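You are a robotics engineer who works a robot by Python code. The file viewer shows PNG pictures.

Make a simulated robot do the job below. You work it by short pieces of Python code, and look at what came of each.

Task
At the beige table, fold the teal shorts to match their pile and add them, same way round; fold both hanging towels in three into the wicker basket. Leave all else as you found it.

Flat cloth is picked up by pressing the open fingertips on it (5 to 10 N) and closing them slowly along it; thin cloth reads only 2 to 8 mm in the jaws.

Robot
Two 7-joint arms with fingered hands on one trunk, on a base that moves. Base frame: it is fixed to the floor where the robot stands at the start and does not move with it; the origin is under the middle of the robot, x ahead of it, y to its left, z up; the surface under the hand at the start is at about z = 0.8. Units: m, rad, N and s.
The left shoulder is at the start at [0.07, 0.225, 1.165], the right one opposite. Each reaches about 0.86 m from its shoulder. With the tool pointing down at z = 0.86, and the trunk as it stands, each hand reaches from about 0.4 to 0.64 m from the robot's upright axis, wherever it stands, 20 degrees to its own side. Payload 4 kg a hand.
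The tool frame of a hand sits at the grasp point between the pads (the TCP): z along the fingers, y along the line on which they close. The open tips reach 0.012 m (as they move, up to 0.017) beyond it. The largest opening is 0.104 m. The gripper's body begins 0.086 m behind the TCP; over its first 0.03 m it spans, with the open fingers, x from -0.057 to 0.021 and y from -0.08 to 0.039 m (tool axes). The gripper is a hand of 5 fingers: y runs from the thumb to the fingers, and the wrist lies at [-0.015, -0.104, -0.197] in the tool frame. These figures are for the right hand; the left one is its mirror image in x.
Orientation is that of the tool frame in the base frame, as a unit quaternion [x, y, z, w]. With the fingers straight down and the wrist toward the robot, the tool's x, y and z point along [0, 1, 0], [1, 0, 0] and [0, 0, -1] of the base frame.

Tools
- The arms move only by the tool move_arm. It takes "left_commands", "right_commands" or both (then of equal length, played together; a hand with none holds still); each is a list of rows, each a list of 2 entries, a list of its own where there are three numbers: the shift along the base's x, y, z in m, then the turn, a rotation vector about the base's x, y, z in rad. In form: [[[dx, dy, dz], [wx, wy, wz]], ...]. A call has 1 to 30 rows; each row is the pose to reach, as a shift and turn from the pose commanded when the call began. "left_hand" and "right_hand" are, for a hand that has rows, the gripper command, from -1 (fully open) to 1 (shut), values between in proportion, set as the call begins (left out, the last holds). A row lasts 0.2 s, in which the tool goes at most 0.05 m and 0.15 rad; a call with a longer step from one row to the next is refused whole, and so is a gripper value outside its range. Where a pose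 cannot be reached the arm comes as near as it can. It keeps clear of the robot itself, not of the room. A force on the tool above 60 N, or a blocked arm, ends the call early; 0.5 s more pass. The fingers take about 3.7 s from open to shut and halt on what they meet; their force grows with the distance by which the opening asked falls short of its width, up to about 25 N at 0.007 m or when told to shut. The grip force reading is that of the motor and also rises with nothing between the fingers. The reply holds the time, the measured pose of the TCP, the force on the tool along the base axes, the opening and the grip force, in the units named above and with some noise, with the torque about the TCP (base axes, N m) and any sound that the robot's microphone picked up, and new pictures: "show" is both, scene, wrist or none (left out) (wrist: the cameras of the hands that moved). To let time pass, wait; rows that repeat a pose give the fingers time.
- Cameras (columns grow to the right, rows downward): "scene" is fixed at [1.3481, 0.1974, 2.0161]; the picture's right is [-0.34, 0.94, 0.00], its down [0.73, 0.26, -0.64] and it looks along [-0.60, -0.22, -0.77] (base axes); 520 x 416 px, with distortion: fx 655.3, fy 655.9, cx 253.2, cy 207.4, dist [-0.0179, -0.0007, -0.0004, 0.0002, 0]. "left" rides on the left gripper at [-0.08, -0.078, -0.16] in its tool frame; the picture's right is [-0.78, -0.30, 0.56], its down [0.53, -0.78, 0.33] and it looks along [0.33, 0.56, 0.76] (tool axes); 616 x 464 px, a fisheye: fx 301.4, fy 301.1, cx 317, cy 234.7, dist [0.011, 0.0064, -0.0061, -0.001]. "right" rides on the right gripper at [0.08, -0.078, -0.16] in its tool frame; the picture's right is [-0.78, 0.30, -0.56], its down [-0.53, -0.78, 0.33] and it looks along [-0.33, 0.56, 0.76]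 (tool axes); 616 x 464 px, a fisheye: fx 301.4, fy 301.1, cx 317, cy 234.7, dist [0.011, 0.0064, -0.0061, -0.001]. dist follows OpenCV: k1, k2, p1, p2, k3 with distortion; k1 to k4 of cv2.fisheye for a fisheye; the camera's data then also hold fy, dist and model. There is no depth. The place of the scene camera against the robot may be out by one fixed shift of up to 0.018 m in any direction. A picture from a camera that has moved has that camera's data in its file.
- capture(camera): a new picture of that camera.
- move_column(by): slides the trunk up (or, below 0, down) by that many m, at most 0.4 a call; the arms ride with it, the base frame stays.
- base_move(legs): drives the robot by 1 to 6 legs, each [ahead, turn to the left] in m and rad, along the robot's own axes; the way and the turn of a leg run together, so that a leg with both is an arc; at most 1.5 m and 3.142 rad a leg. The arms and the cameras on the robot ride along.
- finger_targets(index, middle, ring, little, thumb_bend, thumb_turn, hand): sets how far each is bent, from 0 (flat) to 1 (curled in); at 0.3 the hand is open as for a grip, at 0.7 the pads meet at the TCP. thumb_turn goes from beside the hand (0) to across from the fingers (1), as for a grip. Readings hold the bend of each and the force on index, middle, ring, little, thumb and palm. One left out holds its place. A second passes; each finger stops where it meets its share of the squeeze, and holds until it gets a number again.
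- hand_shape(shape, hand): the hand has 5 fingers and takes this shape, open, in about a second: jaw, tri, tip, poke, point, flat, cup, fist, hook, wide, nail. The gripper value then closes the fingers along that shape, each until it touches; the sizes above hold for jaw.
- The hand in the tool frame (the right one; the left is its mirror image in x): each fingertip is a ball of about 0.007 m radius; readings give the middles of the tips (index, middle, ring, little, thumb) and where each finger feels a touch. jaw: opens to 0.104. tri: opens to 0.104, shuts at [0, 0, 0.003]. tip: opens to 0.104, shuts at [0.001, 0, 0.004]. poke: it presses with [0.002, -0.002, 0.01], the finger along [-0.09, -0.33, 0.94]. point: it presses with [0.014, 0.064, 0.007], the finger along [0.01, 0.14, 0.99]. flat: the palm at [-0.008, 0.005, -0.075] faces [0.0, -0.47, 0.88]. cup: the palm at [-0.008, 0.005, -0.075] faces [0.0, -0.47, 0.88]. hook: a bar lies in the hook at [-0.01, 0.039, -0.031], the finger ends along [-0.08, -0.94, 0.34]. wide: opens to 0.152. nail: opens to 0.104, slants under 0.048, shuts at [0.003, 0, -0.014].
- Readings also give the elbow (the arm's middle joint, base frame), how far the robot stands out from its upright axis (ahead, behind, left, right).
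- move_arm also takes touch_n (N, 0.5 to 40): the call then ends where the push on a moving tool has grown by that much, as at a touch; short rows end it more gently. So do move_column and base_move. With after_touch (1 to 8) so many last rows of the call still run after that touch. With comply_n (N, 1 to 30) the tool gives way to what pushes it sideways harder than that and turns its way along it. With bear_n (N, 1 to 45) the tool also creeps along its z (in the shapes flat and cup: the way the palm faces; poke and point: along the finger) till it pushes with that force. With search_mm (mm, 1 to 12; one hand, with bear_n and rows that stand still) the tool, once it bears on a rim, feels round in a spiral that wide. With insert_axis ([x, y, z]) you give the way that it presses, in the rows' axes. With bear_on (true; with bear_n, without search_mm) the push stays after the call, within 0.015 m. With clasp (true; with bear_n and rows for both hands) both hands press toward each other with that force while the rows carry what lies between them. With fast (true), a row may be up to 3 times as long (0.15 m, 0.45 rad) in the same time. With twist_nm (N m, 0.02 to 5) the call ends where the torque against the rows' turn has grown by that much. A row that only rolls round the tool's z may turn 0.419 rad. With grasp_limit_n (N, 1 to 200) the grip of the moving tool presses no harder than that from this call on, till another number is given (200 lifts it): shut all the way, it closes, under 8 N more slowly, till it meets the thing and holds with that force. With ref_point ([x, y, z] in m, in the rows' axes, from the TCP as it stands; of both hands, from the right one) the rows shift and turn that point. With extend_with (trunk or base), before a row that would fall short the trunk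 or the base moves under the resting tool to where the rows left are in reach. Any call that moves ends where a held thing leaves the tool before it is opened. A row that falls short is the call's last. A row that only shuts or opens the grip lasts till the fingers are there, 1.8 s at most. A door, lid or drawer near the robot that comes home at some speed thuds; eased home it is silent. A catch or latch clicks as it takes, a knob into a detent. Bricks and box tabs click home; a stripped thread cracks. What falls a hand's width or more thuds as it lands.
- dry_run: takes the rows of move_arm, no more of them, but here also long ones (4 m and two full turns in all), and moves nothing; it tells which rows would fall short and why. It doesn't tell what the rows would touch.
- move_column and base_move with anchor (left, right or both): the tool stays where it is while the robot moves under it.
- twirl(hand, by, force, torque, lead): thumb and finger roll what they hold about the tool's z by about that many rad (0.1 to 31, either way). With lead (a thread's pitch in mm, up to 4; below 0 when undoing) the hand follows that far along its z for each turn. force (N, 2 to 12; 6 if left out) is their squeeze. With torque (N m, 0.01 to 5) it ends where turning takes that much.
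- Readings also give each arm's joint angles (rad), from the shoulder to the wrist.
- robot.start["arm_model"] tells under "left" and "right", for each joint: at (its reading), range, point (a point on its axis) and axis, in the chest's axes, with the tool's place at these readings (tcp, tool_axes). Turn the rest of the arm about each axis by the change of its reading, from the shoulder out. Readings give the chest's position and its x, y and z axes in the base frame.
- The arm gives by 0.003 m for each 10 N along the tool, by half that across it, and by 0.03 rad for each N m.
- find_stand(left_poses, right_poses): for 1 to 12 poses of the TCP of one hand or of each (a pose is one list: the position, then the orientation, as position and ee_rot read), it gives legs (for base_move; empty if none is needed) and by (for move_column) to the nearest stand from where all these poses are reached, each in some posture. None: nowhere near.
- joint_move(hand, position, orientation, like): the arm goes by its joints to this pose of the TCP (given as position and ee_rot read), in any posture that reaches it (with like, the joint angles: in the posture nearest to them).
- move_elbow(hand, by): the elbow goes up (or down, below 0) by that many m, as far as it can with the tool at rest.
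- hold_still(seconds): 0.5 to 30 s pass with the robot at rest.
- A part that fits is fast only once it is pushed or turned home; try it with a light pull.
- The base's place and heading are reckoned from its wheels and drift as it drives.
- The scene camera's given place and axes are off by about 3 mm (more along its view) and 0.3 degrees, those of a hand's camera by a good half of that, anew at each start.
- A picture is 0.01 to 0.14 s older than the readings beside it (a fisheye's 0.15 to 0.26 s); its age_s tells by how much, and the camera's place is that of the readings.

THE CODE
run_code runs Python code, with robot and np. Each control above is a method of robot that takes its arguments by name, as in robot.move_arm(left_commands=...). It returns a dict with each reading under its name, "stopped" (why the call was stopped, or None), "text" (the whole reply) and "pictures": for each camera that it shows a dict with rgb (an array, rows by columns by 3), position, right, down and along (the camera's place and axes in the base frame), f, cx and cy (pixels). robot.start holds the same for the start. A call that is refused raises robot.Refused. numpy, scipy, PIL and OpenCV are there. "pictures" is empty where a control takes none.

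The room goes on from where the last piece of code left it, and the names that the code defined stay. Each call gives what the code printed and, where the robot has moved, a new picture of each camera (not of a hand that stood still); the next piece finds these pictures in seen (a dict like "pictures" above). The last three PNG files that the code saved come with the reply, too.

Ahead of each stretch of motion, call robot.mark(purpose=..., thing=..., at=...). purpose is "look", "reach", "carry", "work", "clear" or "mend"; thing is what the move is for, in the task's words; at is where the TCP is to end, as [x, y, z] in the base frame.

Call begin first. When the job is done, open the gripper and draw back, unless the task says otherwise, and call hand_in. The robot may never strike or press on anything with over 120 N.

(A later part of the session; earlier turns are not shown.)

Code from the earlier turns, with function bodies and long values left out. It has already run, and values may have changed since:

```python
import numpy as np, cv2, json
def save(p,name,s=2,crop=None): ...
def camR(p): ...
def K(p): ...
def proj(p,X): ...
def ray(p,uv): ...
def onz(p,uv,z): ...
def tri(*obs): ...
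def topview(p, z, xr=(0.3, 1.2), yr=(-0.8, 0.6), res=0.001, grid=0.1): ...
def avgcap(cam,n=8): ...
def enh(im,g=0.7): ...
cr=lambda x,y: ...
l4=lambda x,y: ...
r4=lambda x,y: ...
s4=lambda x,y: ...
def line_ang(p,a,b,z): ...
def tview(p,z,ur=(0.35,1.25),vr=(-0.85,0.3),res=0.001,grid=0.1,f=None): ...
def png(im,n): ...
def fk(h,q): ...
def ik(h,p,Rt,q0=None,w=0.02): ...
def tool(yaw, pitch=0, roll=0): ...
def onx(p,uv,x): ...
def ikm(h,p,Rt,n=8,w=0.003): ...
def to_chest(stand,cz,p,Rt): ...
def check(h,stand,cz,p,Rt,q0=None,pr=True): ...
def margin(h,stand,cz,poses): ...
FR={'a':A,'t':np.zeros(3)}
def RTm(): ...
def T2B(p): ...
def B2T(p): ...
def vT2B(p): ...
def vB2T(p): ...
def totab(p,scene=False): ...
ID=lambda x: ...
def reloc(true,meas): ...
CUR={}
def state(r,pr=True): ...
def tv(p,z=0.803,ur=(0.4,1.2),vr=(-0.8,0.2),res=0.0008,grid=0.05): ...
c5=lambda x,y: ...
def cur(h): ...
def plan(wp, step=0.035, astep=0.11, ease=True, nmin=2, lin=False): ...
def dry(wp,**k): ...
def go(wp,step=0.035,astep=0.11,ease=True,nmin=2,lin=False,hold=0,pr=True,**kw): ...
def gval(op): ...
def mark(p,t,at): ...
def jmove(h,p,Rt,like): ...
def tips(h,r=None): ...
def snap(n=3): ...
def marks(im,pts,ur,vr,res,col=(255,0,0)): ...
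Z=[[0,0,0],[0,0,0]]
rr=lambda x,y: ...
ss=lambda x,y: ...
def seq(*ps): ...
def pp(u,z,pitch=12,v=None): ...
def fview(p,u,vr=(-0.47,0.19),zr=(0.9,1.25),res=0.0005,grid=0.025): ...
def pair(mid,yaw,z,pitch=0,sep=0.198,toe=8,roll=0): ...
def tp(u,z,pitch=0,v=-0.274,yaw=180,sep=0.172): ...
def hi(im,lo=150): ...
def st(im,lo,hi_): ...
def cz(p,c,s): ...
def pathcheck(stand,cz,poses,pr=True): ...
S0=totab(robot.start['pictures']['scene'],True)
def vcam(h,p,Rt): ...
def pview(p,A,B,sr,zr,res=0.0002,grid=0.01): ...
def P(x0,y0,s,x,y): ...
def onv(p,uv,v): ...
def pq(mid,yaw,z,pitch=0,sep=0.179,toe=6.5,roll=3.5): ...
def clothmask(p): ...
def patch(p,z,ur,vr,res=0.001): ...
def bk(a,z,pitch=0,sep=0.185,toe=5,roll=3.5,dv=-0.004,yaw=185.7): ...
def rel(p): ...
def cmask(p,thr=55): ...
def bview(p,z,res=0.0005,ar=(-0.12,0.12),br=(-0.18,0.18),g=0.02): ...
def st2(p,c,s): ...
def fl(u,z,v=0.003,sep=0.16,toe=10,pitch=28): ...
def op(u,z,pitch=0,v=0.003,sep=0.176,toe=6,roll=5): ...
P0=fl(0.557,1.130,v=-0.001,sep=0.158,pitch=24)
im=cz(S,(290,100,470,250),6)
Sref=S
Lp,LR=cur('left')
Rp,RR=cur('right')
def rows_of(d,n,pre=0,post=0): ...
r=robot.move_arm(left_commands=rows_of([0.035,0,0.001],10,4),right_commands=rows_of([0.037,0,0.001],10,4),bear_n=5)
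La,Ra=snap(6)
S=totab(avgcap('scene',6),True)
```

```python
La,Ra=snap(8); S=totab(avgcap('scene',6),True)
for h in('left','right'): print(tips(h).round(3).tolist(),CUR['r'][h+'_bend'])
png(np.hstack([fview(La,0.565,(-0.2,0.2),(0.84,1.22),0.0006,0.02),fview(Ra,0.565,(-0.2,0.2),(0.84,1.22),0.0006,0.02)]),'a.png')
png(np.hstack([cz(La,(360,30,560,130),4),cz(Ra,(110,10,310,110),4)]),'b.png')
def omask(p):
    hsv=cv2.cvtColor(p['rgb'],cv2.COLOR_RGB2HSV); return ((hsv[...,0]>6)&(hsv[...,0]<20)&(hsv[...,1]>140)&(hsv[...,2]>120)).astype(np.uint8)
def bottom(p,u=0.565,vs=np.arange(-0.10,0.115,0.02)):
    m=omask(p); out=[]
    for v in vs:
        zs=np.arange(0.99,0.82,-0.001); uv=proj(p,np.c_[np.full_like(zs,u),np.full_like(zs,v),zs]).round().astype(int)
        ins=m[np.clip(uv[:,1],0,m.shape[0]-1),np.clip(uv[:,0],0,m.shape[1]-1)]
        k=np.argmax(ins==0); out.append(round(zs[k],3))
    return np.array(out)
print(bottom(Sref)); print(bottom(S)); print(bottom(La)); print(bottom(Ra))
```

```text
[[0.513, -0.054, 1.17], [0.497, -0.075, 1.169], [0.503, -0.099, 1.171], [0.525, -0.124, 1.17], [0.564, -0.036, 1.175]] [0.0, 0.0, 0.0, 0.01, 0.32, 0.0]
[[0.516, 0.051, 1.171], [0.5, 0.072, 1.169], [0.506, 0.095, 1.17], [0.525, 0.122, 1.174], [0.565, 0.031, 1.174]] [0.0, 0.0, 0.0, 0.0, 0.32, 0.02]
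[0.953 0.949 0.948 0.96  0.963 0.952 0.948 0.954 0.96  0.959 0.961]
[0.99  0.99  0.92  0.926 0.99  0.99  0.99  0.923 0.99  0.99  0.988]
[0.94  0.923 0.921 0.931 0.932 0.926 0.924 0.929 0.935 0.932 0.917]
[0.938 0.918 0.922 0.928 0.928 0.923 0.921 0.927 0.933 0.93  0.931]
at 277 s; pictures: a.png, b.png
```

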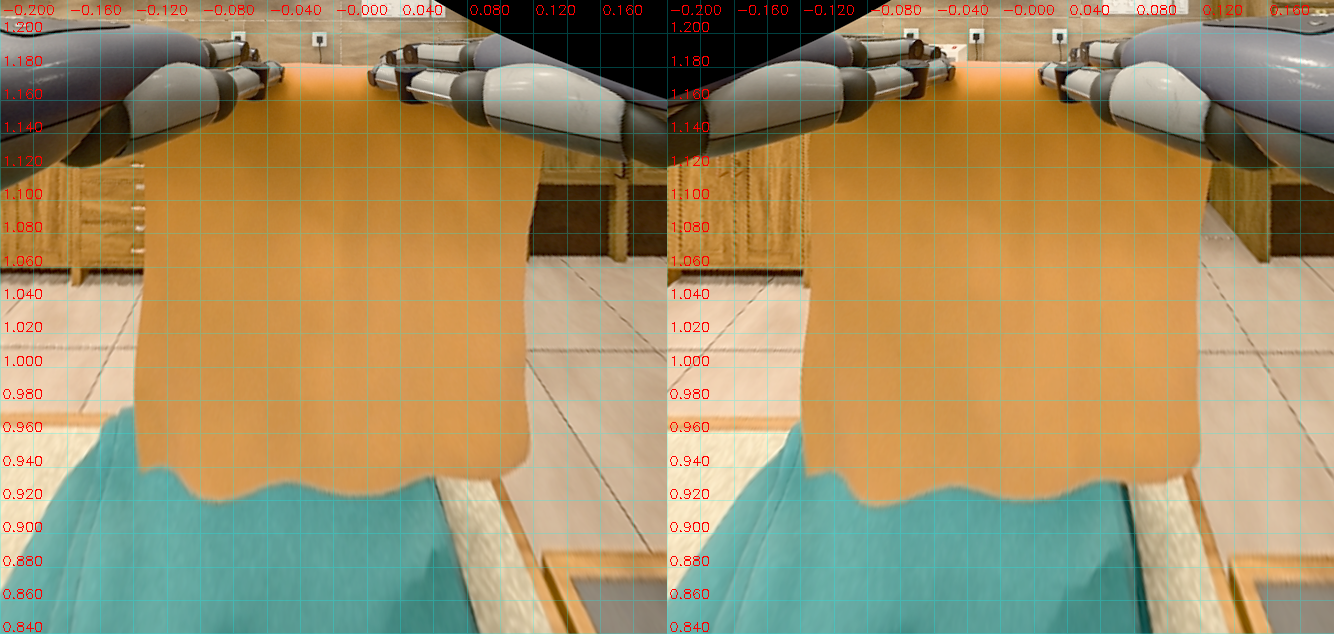

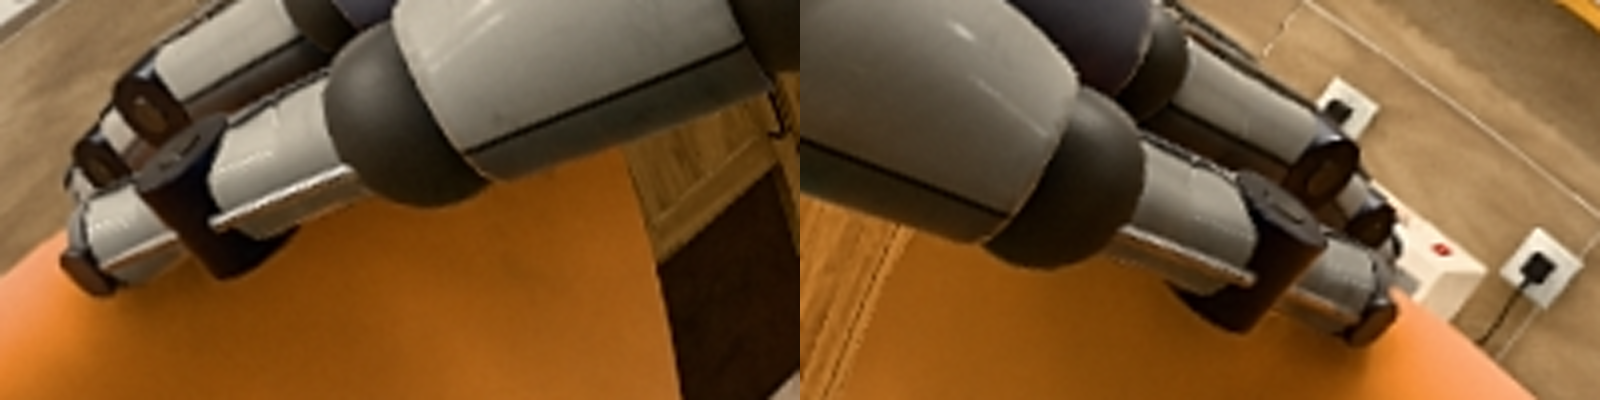

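```python
W={}
for h,yw,du in(('left',170,0.041),('right',190,0.040)):
    t=tips(h)[1]; loc=np.array(CUR['r'][h+'_fingertips'][1]); W[h]=[]
    for f_,z_,pt in((0.5,1.177,29),(1.0,1.183,34)):
        Rt=tool(yw,pt,0); W[h].append((np.array([t[0]+du*f_,t[1],z_])-Rt@loc,Rt))
    print(W[h][-1][0])
dry(W)
r=go(W,step=0.004,astep=0.015,ease=False,lin=True,hold=2,bear_n=4.5)
robot.hold_still(seconds=1.0)
La,Ra=snap(6); S=totab(avgcap('scene',6),True); save(La,'l.png',1.5); save(Ra,'r.png',1.5)
for h in('left','right'): print(tips(h).round(3).tolist())
print(bottom(La)); print(bottom(Ra))
png(np.hstack([fview(La,0.565,(-0.2,0.2),(0.84,1.22),0.0006,0.02),fview(S,0.565,(-0.2,0.2),(0.84,1.22),0.0006,0.02)]),'a.png')
```

```text
[ 0.617 -0.078  1.108]
[0.618 0.075 1.108]
2 rows: every row is in reach
base [  1.213  -0.249 171.737] chest z 1.245 stopped None t 280.0
  left [ 0.618 -0.079  1.103] F [-3.6 -0.4  2.6] gap 0.0959 gf 0.0 ff [0.0, 0.1, 0.0, 0.0, 0.0, 0.0] q [ 1.81  0.05 -1.95  1.7   0.5  -1.42  1.92] elb [ 0.79 -0.41  1.32]
  right [0.618 0.074 1.103] F [-0.6  2.5  2.5] gap 0.0959 gf 0.1 ff [0.0, 0.0, 0.0, 0.0, 0.0, 0.1] q [ 1.    1.08 -0.97  1.94  0.63 -0.66  0.76] elb [1.07 0.28 1.16]
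[[0.555, -0.055, 1.177], [0.541, -0.076, 1.179], [0.546, -0.1, 1.178], [0.567, -0.125, 1.176], [0.605, -0.035, 1.173]]
[[0.555, 0.051, 1.178], [0.54, 0.072, 1.179], [0.545, 0.097, 1.179], [0.567, 0.122, 1.175], [0.605, 0.031, 1.173]]
[0.911 0.899 0.897 0.902 0.902 0.898 0.897 0.901 0.906 0.9   0.9  ]
[0.905 0.897 0.892 0.896 0.898 0.895 0.893 0.897 0.902 0.898 0.897]
at 283 s; pictures: scene, right, left, l.png, r.png, a.png
```

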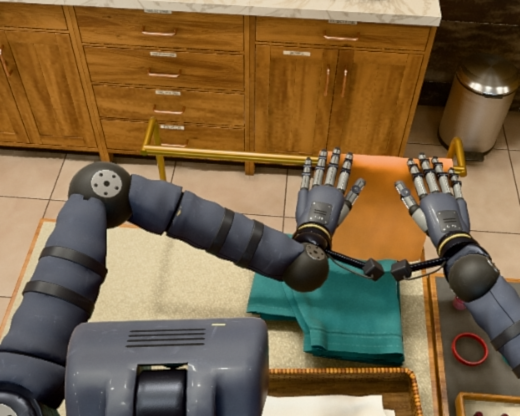

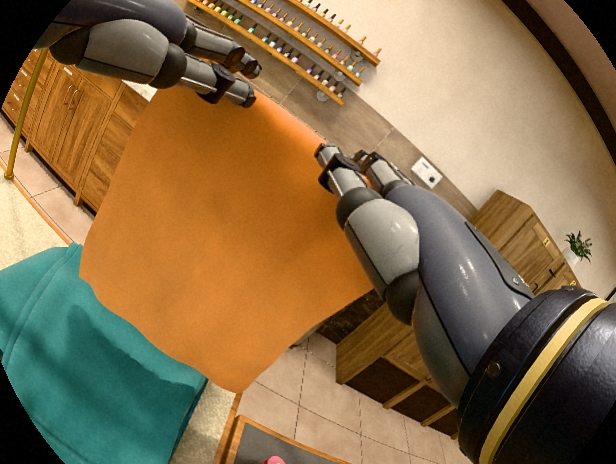

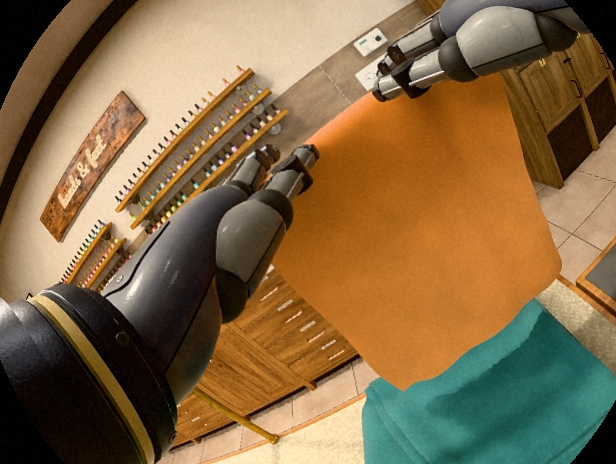

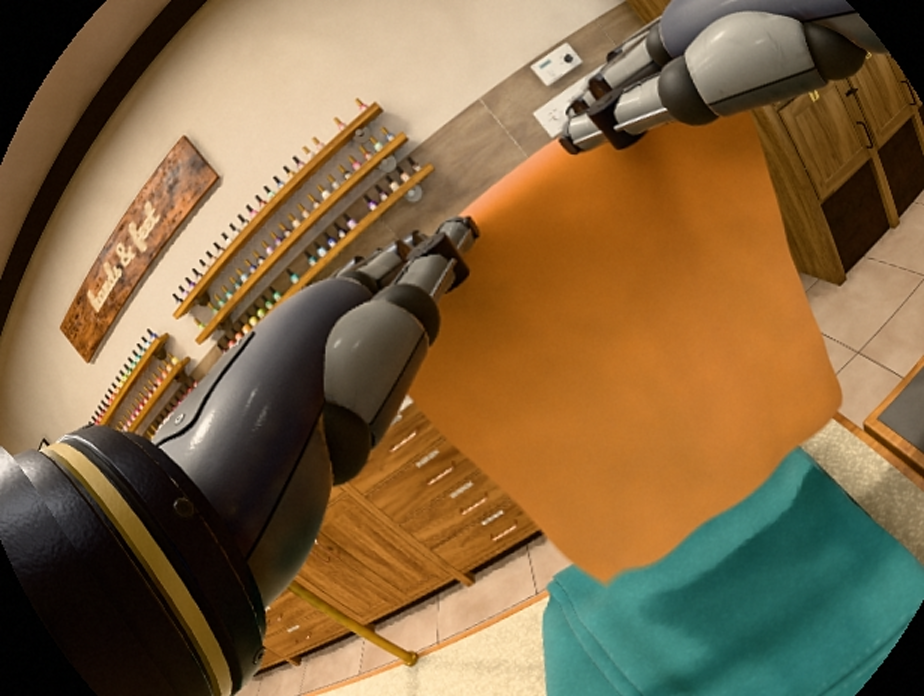

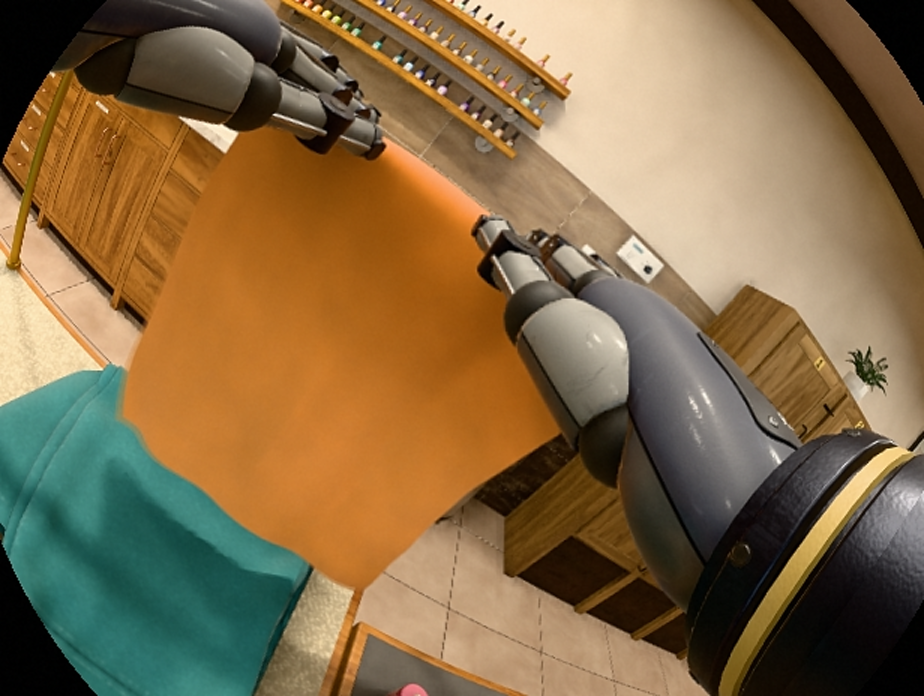

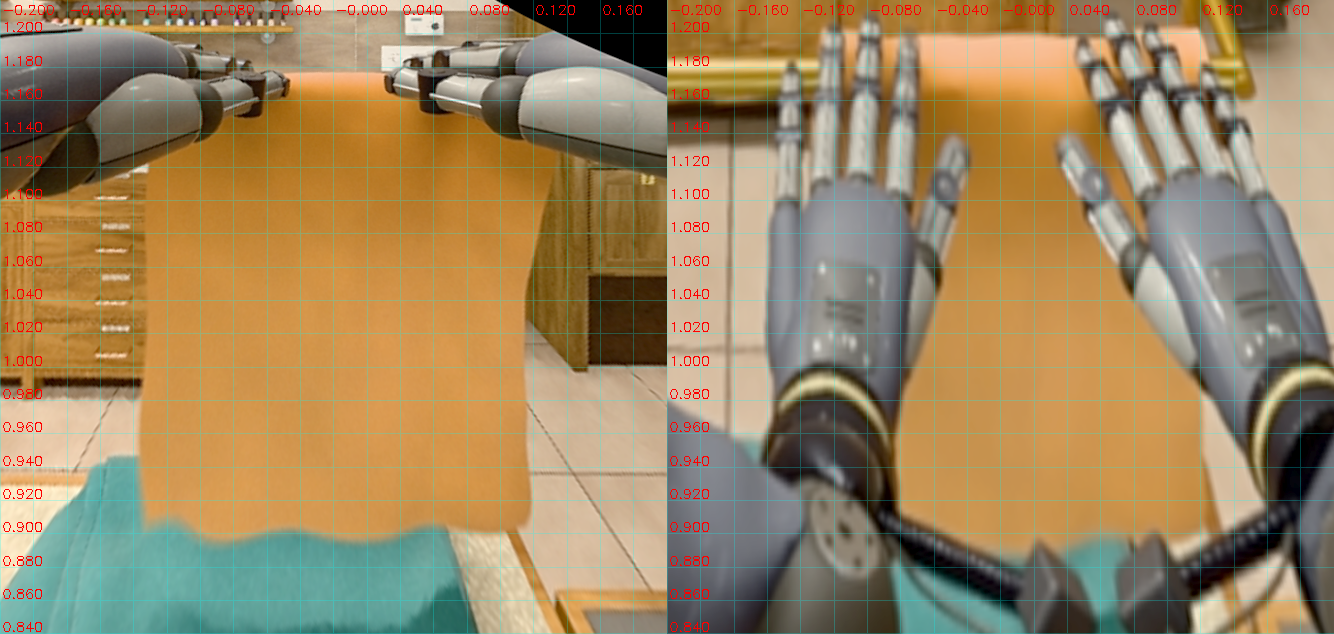

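```python
La,Ra=snap(10); S=totab(avgcap('scene',8),True)
print(bottom(La)); print(bottom(Ra)); print(bottom(S))
png(np.hstack([cz(La,(370,350,440,410),8),cz(Ra,(55,240,125,300),8)]),'a.png')
for u in(0.555,0.56,0.565,0.57): print(u,bottom(La,u,[-0.06,-0.04,0.0,0.02]),bottom(Ra,u,[-0.06,-0.04,0.0,0.02]),bottom(S,u,[-0.06,-0.04,0.0,0.02]))
print(La['position'],CUR['r']['clock'])
```

```text
[0.903 0.895 0.893 0.901 0.903 0.897 0.897 0.901 0.906 0.902 0.902]
[0.902 0.893 0.892 0.898 0.902 0.897 0.895 0.9   0.907 0.901 0.9  ]
[0.99  0.99  0.99  0.902 0.897 0.894 0.892 0.898 0.904 0.9   0.899]
0.555 [0.881 0.887 0.885 0.884] [0.881 0.886 0.883 0.882] [0.99  0.891 0.882 0.881]
0.56 [0.888 0.894 0.891 0.891] [0.888 0.893 0.891 0.888] [0.99  0.898 0.889 0.885]
0.565 [0.893 0.901 0.897 0.897] [0.892 0.898 0.897 0.895] [0.99  0.902 0.894 0.892]
0.57 [0.901 0.907 0.905 0.905] [0.899 0.905 0.903 0.902] [0.99  0.908 0.9   0.902]
[ 0.783 -0.025  1.189] 280.0
at 285 s; pictures: a.png
```

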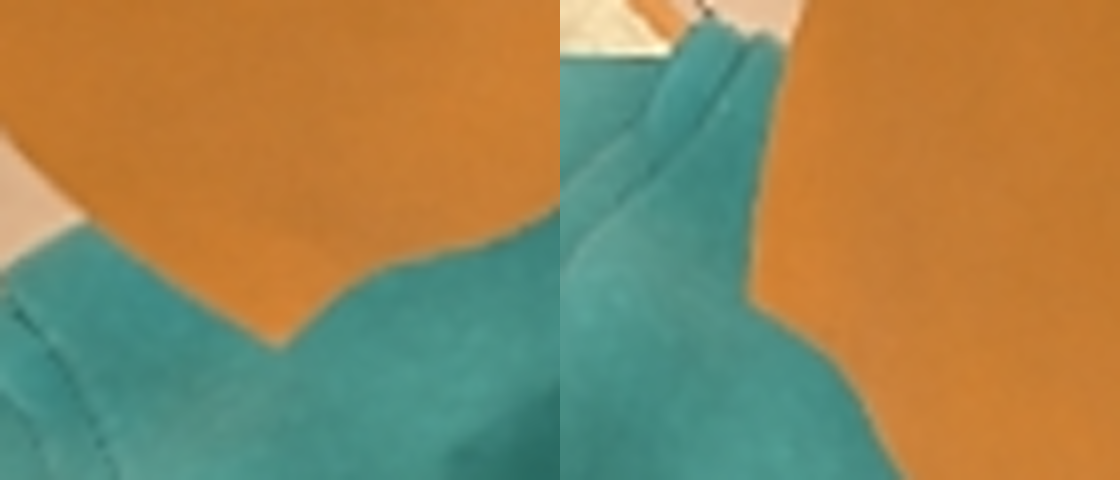

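```python
r=robot.move_arm(left_commands=rows_of([0.010,0,0.001],5,0,1),right_commands=rows_of([0.011,0,0.001],5,0,1),bear_n=4.5,bear_on=True); state(r)
La,Ra=snap(8); S=totab(avgcap('scene',6),True)
for h in('left','right'): print(tips(h).round(3).tolist())
print(bottom(La)); print(bottom(Ra))
png(cz(S,(290,130,480,220),7),'a.png')
```

```text
base [  1.213  -0.249 171.737] chest z 1.245 stopped None t 287.0
  left [ 0.629 -0.078  1.101] F [-1.1 -1.7  3. ] gap 0.0 gf 0.1 ff [0.0, 0.1, 0.0, 0.0, 0.0, 0.0] q [ 1.81  0.04 -1.94  1.72  0.5  -1.46  1.93] elb [ 0.79 -0.41  1.32]
  right [0.63  0.075 1.102] F [0.2 0.8 3.8] gap 0.0959 gf 0.0 ff [0.1, 0.0, 0.1, 0.1, 0.0, 0.1] q [ 0.96  1.11 -0.96  1.98  0.6  -0.65  0.79] elb [1.08 0.29 1.16]
[[0.566, -0.056, 1.171], [0.552, -0.076, 1.181], [0.558, -0.098, 1.175], [0.579, -0.124, 1.176], [0.616, -0.033, 1.17]]
[[0.568, 0.052, 1.178], [0.552, 0.072, 1.178], [0.559, 0.095, 1.177], [0.58, 0.122, 1.175], [0.618, 0.031, 1.173]]
[0.877 0.87  0.868 0.88  0.883 0.871 0.866 0.87  0.877 0.872 0.873]
[0.88  0.868 0.867 0.875 0.88  0.871 0.867 0.873 0.883 0.878 0.878]
at 289 s; pictures: scene, right, left, a.png
```

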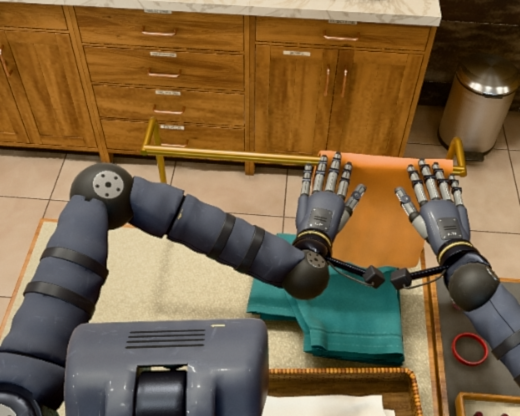

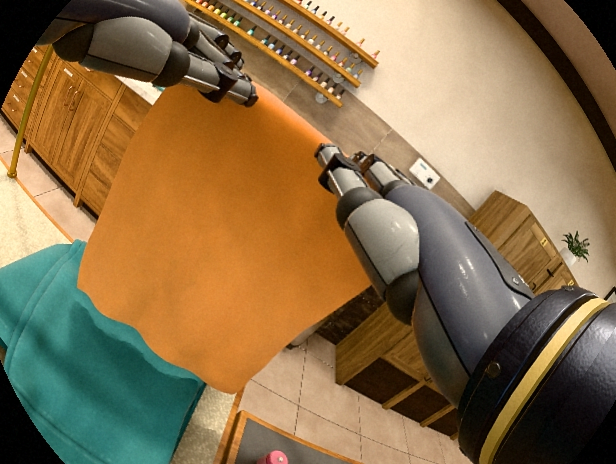

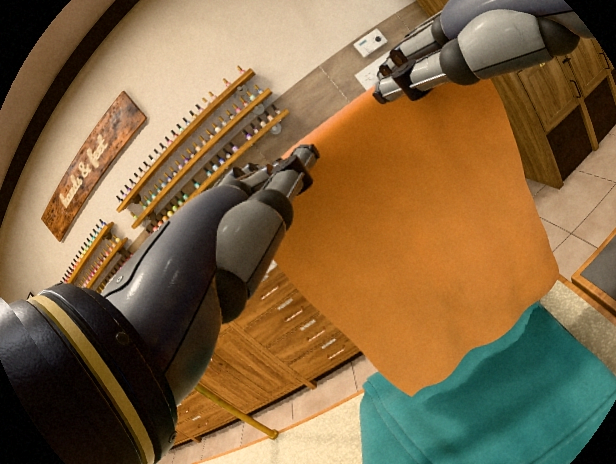

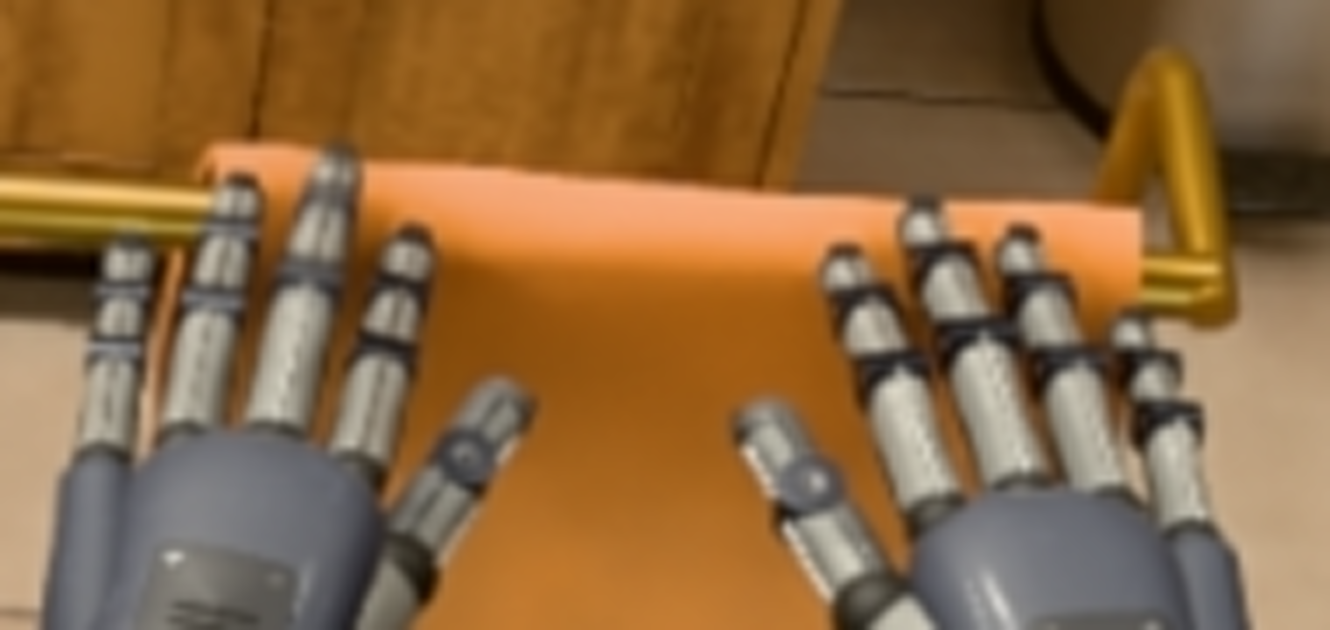

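```python
La,Ra=snap(10); S=totab(avgcap('scene',8),True)
print(bottom(La)); print(bottom(Ra)); print(bottom(S))
png(np.hstack([cz(La,(360,260,570,420),4),cz(Ra,(50,250,260,410),4)]),'a.png')
png(cz(S,(300,220,440,290),9),'b.png')
```

```text
[0.88  0.871 0.868 0.878 0.883 0.874 0.869 0.871 0.879 0.873 0.874]
[0.876 0.867 0.867 0.879 0.884 0.875 0.869 0.87  0.877 0.874 0.871]
[0.99  0.99  0.99  0.88  0.882 0.87  0.866 0.869 0.875 0.87  0.873]
at 295 s; pictures: a.png, b.png
```

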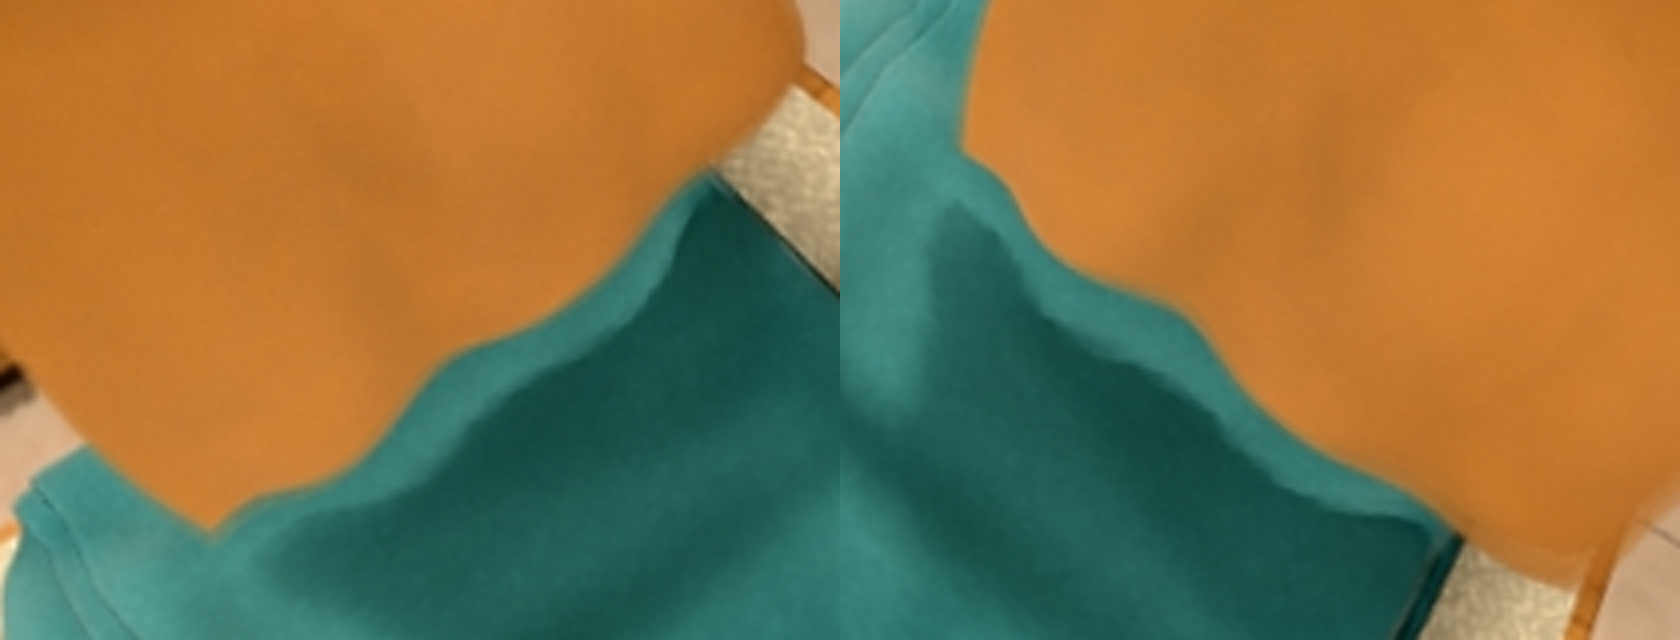

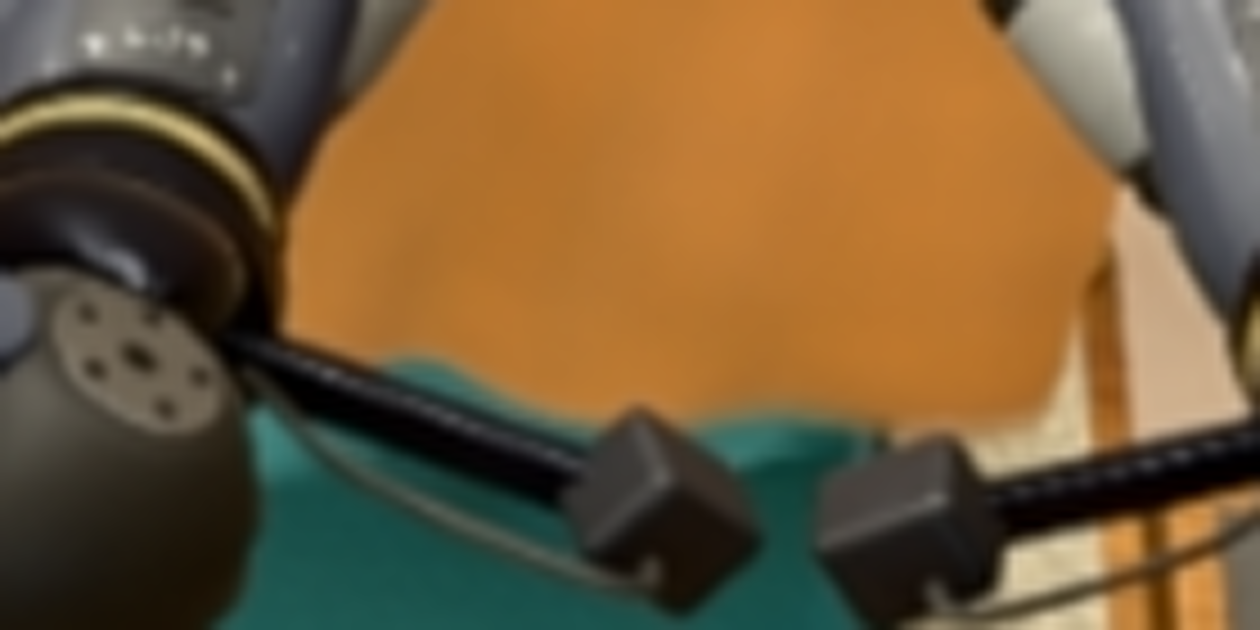

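```python
print(tri((La,P(360,260,4,213,540)),(Ra,P(50,250,4,962-840,152))))
print(tri((La,P(360,260,4,455,352)),(Ra,P(50,250,4,1185-840,315))))
print('foot',tri((La,(275,435)),(Ra,(11,174))))
for u in(0.56,0.57,0.58): print(u,bottom(La,u,[-0.04,-0.02,0.0,0.02]),bottom(Ra,u,[-0.04,-0.02,0.0,0.02]),bottom(S,u,[-0.04,-0.02,0.0,0.02]))
png(cz(S,(300,140,345,200),16),'a.png')
```

```text
(array([ 0.561, -0.115,  0.866]), array([0., 0.]))
(array([ 0.58 , -0.02 ,  0.903]), array([0., 0.]))
foot (array([ 0.496, -0.376,  0.848]), array([0., 0.]))
0.56 [0.871 0.877 0.867 0.863] [0.871 0.876 0.868 0.862] [0.873 0.875 0.863 0.859]
0.57 [0.885 0.89  0.88  0.877] [0.884 0.89  0.881 0.876] [0.887 0.89  0.878 0.873]
0.58 [0.897 0.903 0.894 0.89 ] [0.896 0.905 0.896 0.89 ] [0.901 0.904 0.892 0.888]
at 295 s; pictures: a.png
```

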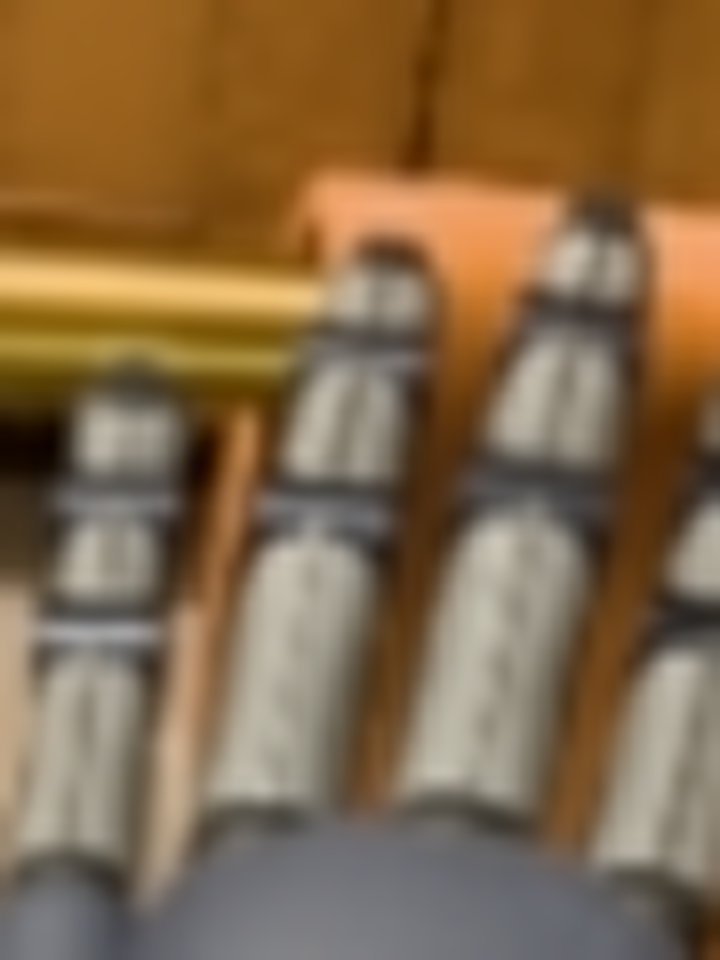

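```python
Rp,RR=cur('right')
RP=tool(186,0,5)
mark('reach','orange towel',np.array([0.551,0.087,1.167]))
W={'right':[(Rp+[0,0,0.025],RR),(np.array([0.60,0.083,1.185]),tool(189,20,2)),(np.array([0.565,0.087,1.222]),tool(187,7,4))]}
dry(W)
r=go(W,step=0.025)
r=robot.hand_shape(shape='jaw',hand='right'); state(r,False)
r=go({'right':[(np.array([0.552,0.087,1.205]),RP)]},step=0.006,astep=0.03,hold=2,right_hand=gval(0.05))
print(tips('right').round(3).tolist(),tips('left').round(3).tolist())
La,Ra=snap(8); S=totab(avgcap('scene',6),True); save(La,'l.png',2); save(Ra,'r.png',2)
print(bottom(La))
png(cz(S,(290,90,490,270),6),'a.png')
```

```text
6 rows: every row is in reach
base [  1.213  -0.249 171.737] chest z 1.245 stopped None t 297.4
  left [ 0.628 -0.078  1.101] F [-3.2 -0.1  5.2] gap 0.0 gf 0.1 ff [0.1, 0.0, 0.0, 0.0, 0.0, 0.0] q [ 1.8   0.05 -1.94  1.72  0.48 -1.46  1.93] elb [ 0.79 -0.41  1.31]
  right [0.563 0.086 1.215] F [ 0.8 -1.   0.2] gap 0.0959 gf 0.0 ff [0.1, 0.1, 0.0, 0.1, 0.0, 0.0] q [ 1.55  0.7  -1.02  1.28  1.26 -1.32  0.27] elb [0.94 0.22 1.25]
base [  1.213  -0.249 171.737] chest z 1.245 stopped None t 300.2
  left [ 0.628 -0.078  1.1  ] F [-2.4 -0.1  5.3] gap 0.0 gf 0.1 ff [0.1, 0.1, 0.1, 0.0, 0.0, 0.0] q [ 1.8   0.05 -1.94  1.72  0.48 -1.46  1.93] elb [ 0.79 -0.41  1.31]
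  right [0.552 0.087 1.205] F [ 0.4  0.1 -0.1] gap 0.05 gf 0.0 ff [0.0, 0.1, 0.0, 0.1, 0.1, 0.0] q [ 1.59  0.6  -1.05  1.1   1.27 -1.4   0.22] elb [0.92 0.19 1.26]
[[0.521, 0.077, 1.202], [0.519, 0.094, 1.2], [0.516, 0.111, 1.204], [0.512, 0.128, 1.213], [0.585, 0.09, 1.202]] [[0.567, -0.057, 1.172], [0.551, -0.076, 1.177], [0.557, -0.099, 1.177], [0.578, -0.125, 1.176], [0.615, -0.034, 1.171]]
[0.865 0.863 0.876 0.885 0.873 0.867 0.868 0.874 0.869 0.866 0.872]
at 302 s; pictures: scene, right, l.png, r.png, a.png
```

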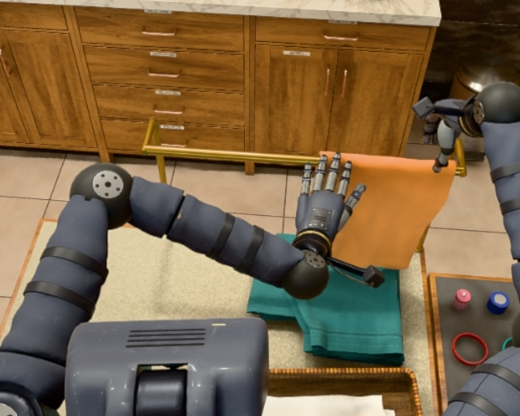

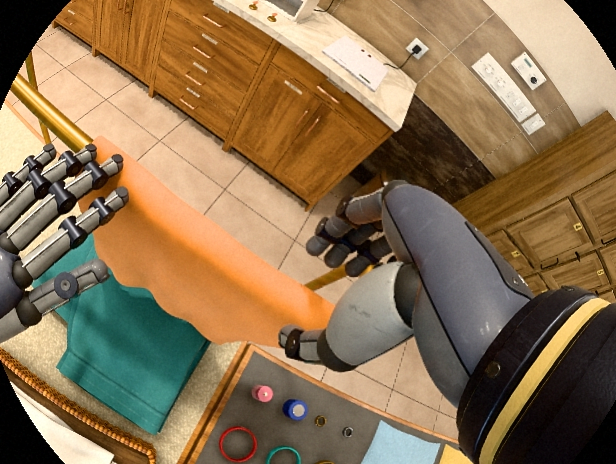

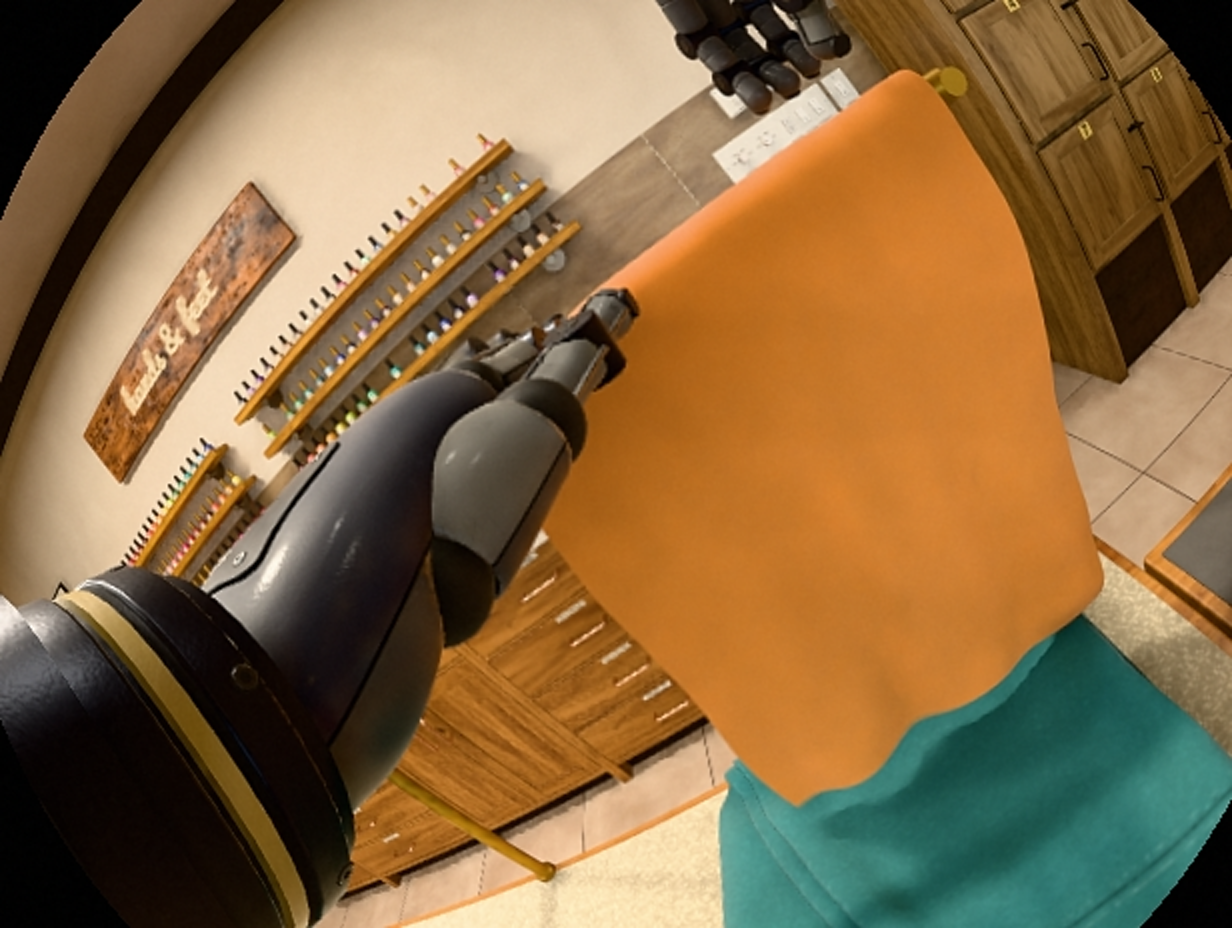

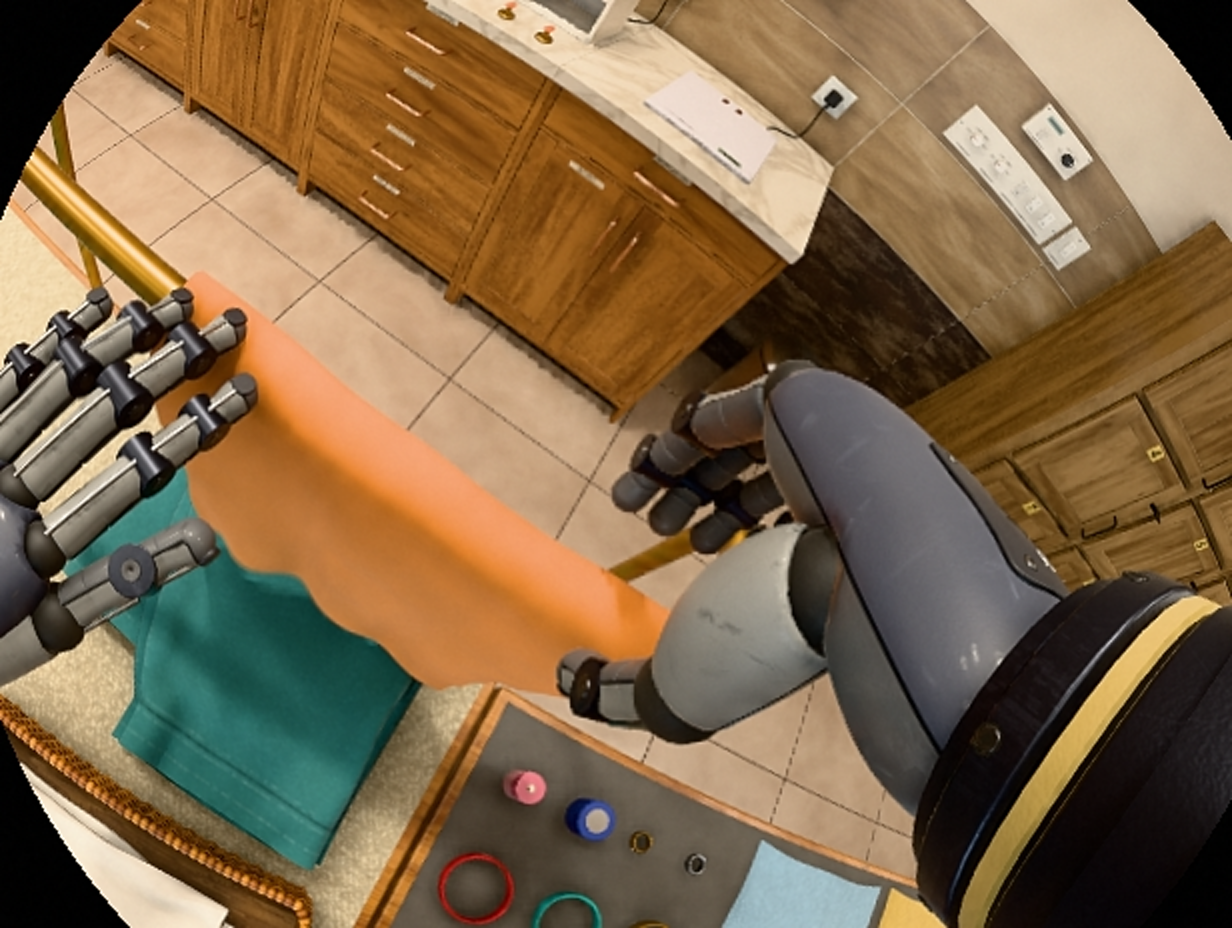

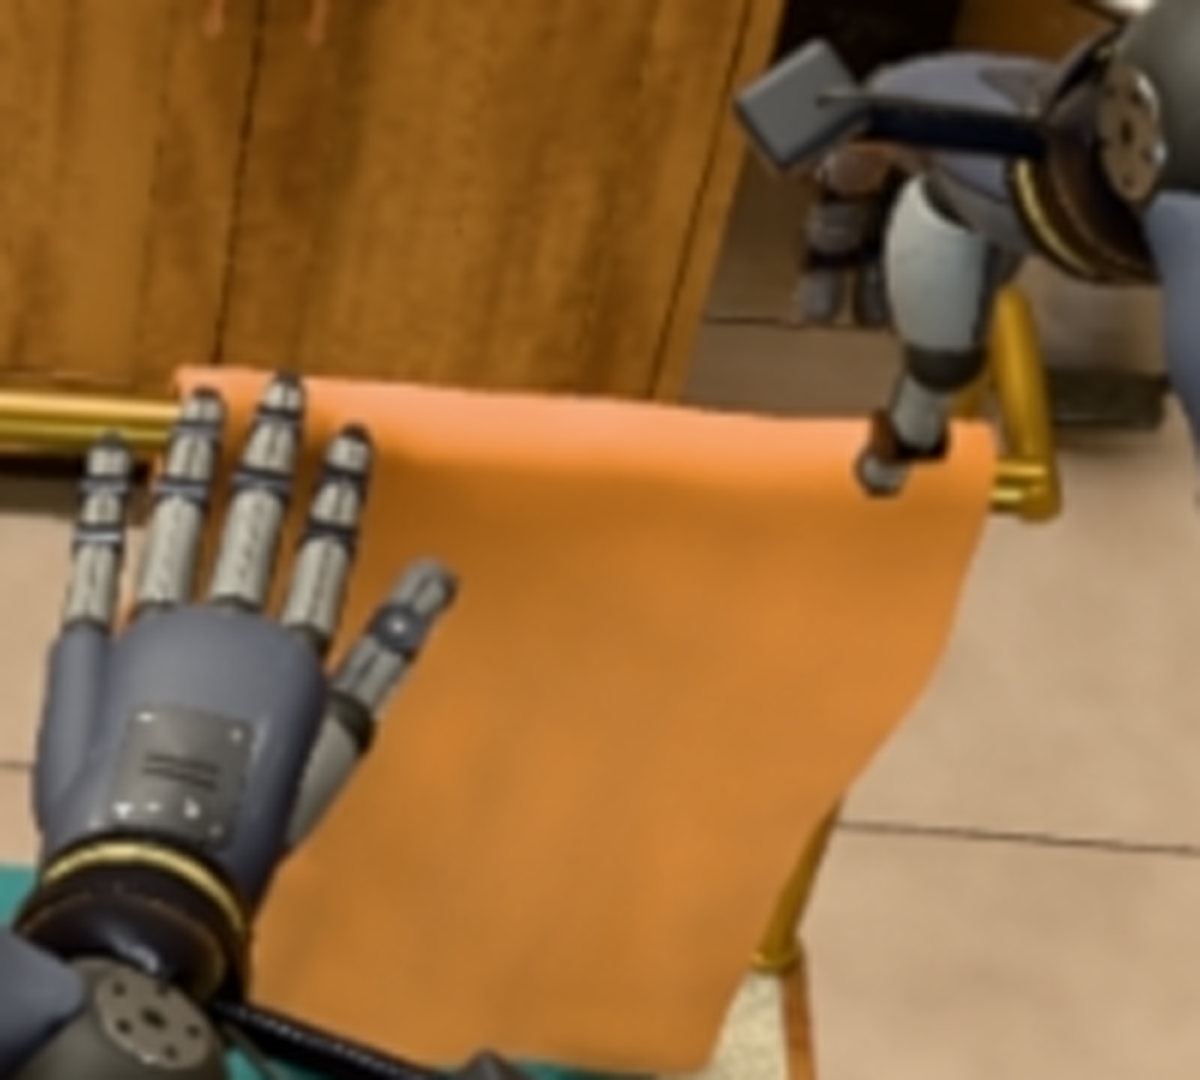

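```python
La,Ra=snap(6); S=totab(avgcap('scene',4),True)
a=fview(La,0.556,(-0.2,0.2),(0.84,1.22),0.0006,0.02); b=fview(S,0.562,(-0.2,0.2),(0.84,1.22),0.0006,0.02)
png(np.hstack([a,b]),'a.png')
png(tv(Ra,1.162,(0.50,0.62),(-0.22,0.16),0.0003,0.01*2),'b.png')
print(La['position'],Ra['position'],rel([0,0,0]))
print('cap',[onv(La,(477,41),v).round(3) for v in(0.143,0.147,0.15)])
png(cz(La,(430,15,500,70),12),'c.png')
```

```text
[ 0.793 -0.024  1.186] [0.637 0.029 1.372] [-0.911  0.144  0.   ]
cap [array([0.561, 0.143, 1.159]), array([0.556, 0.147, 1.158]), array([0.551, 0.15 , 1.158])]
at 302 s; pictures: a.png, b.png, c.png
```

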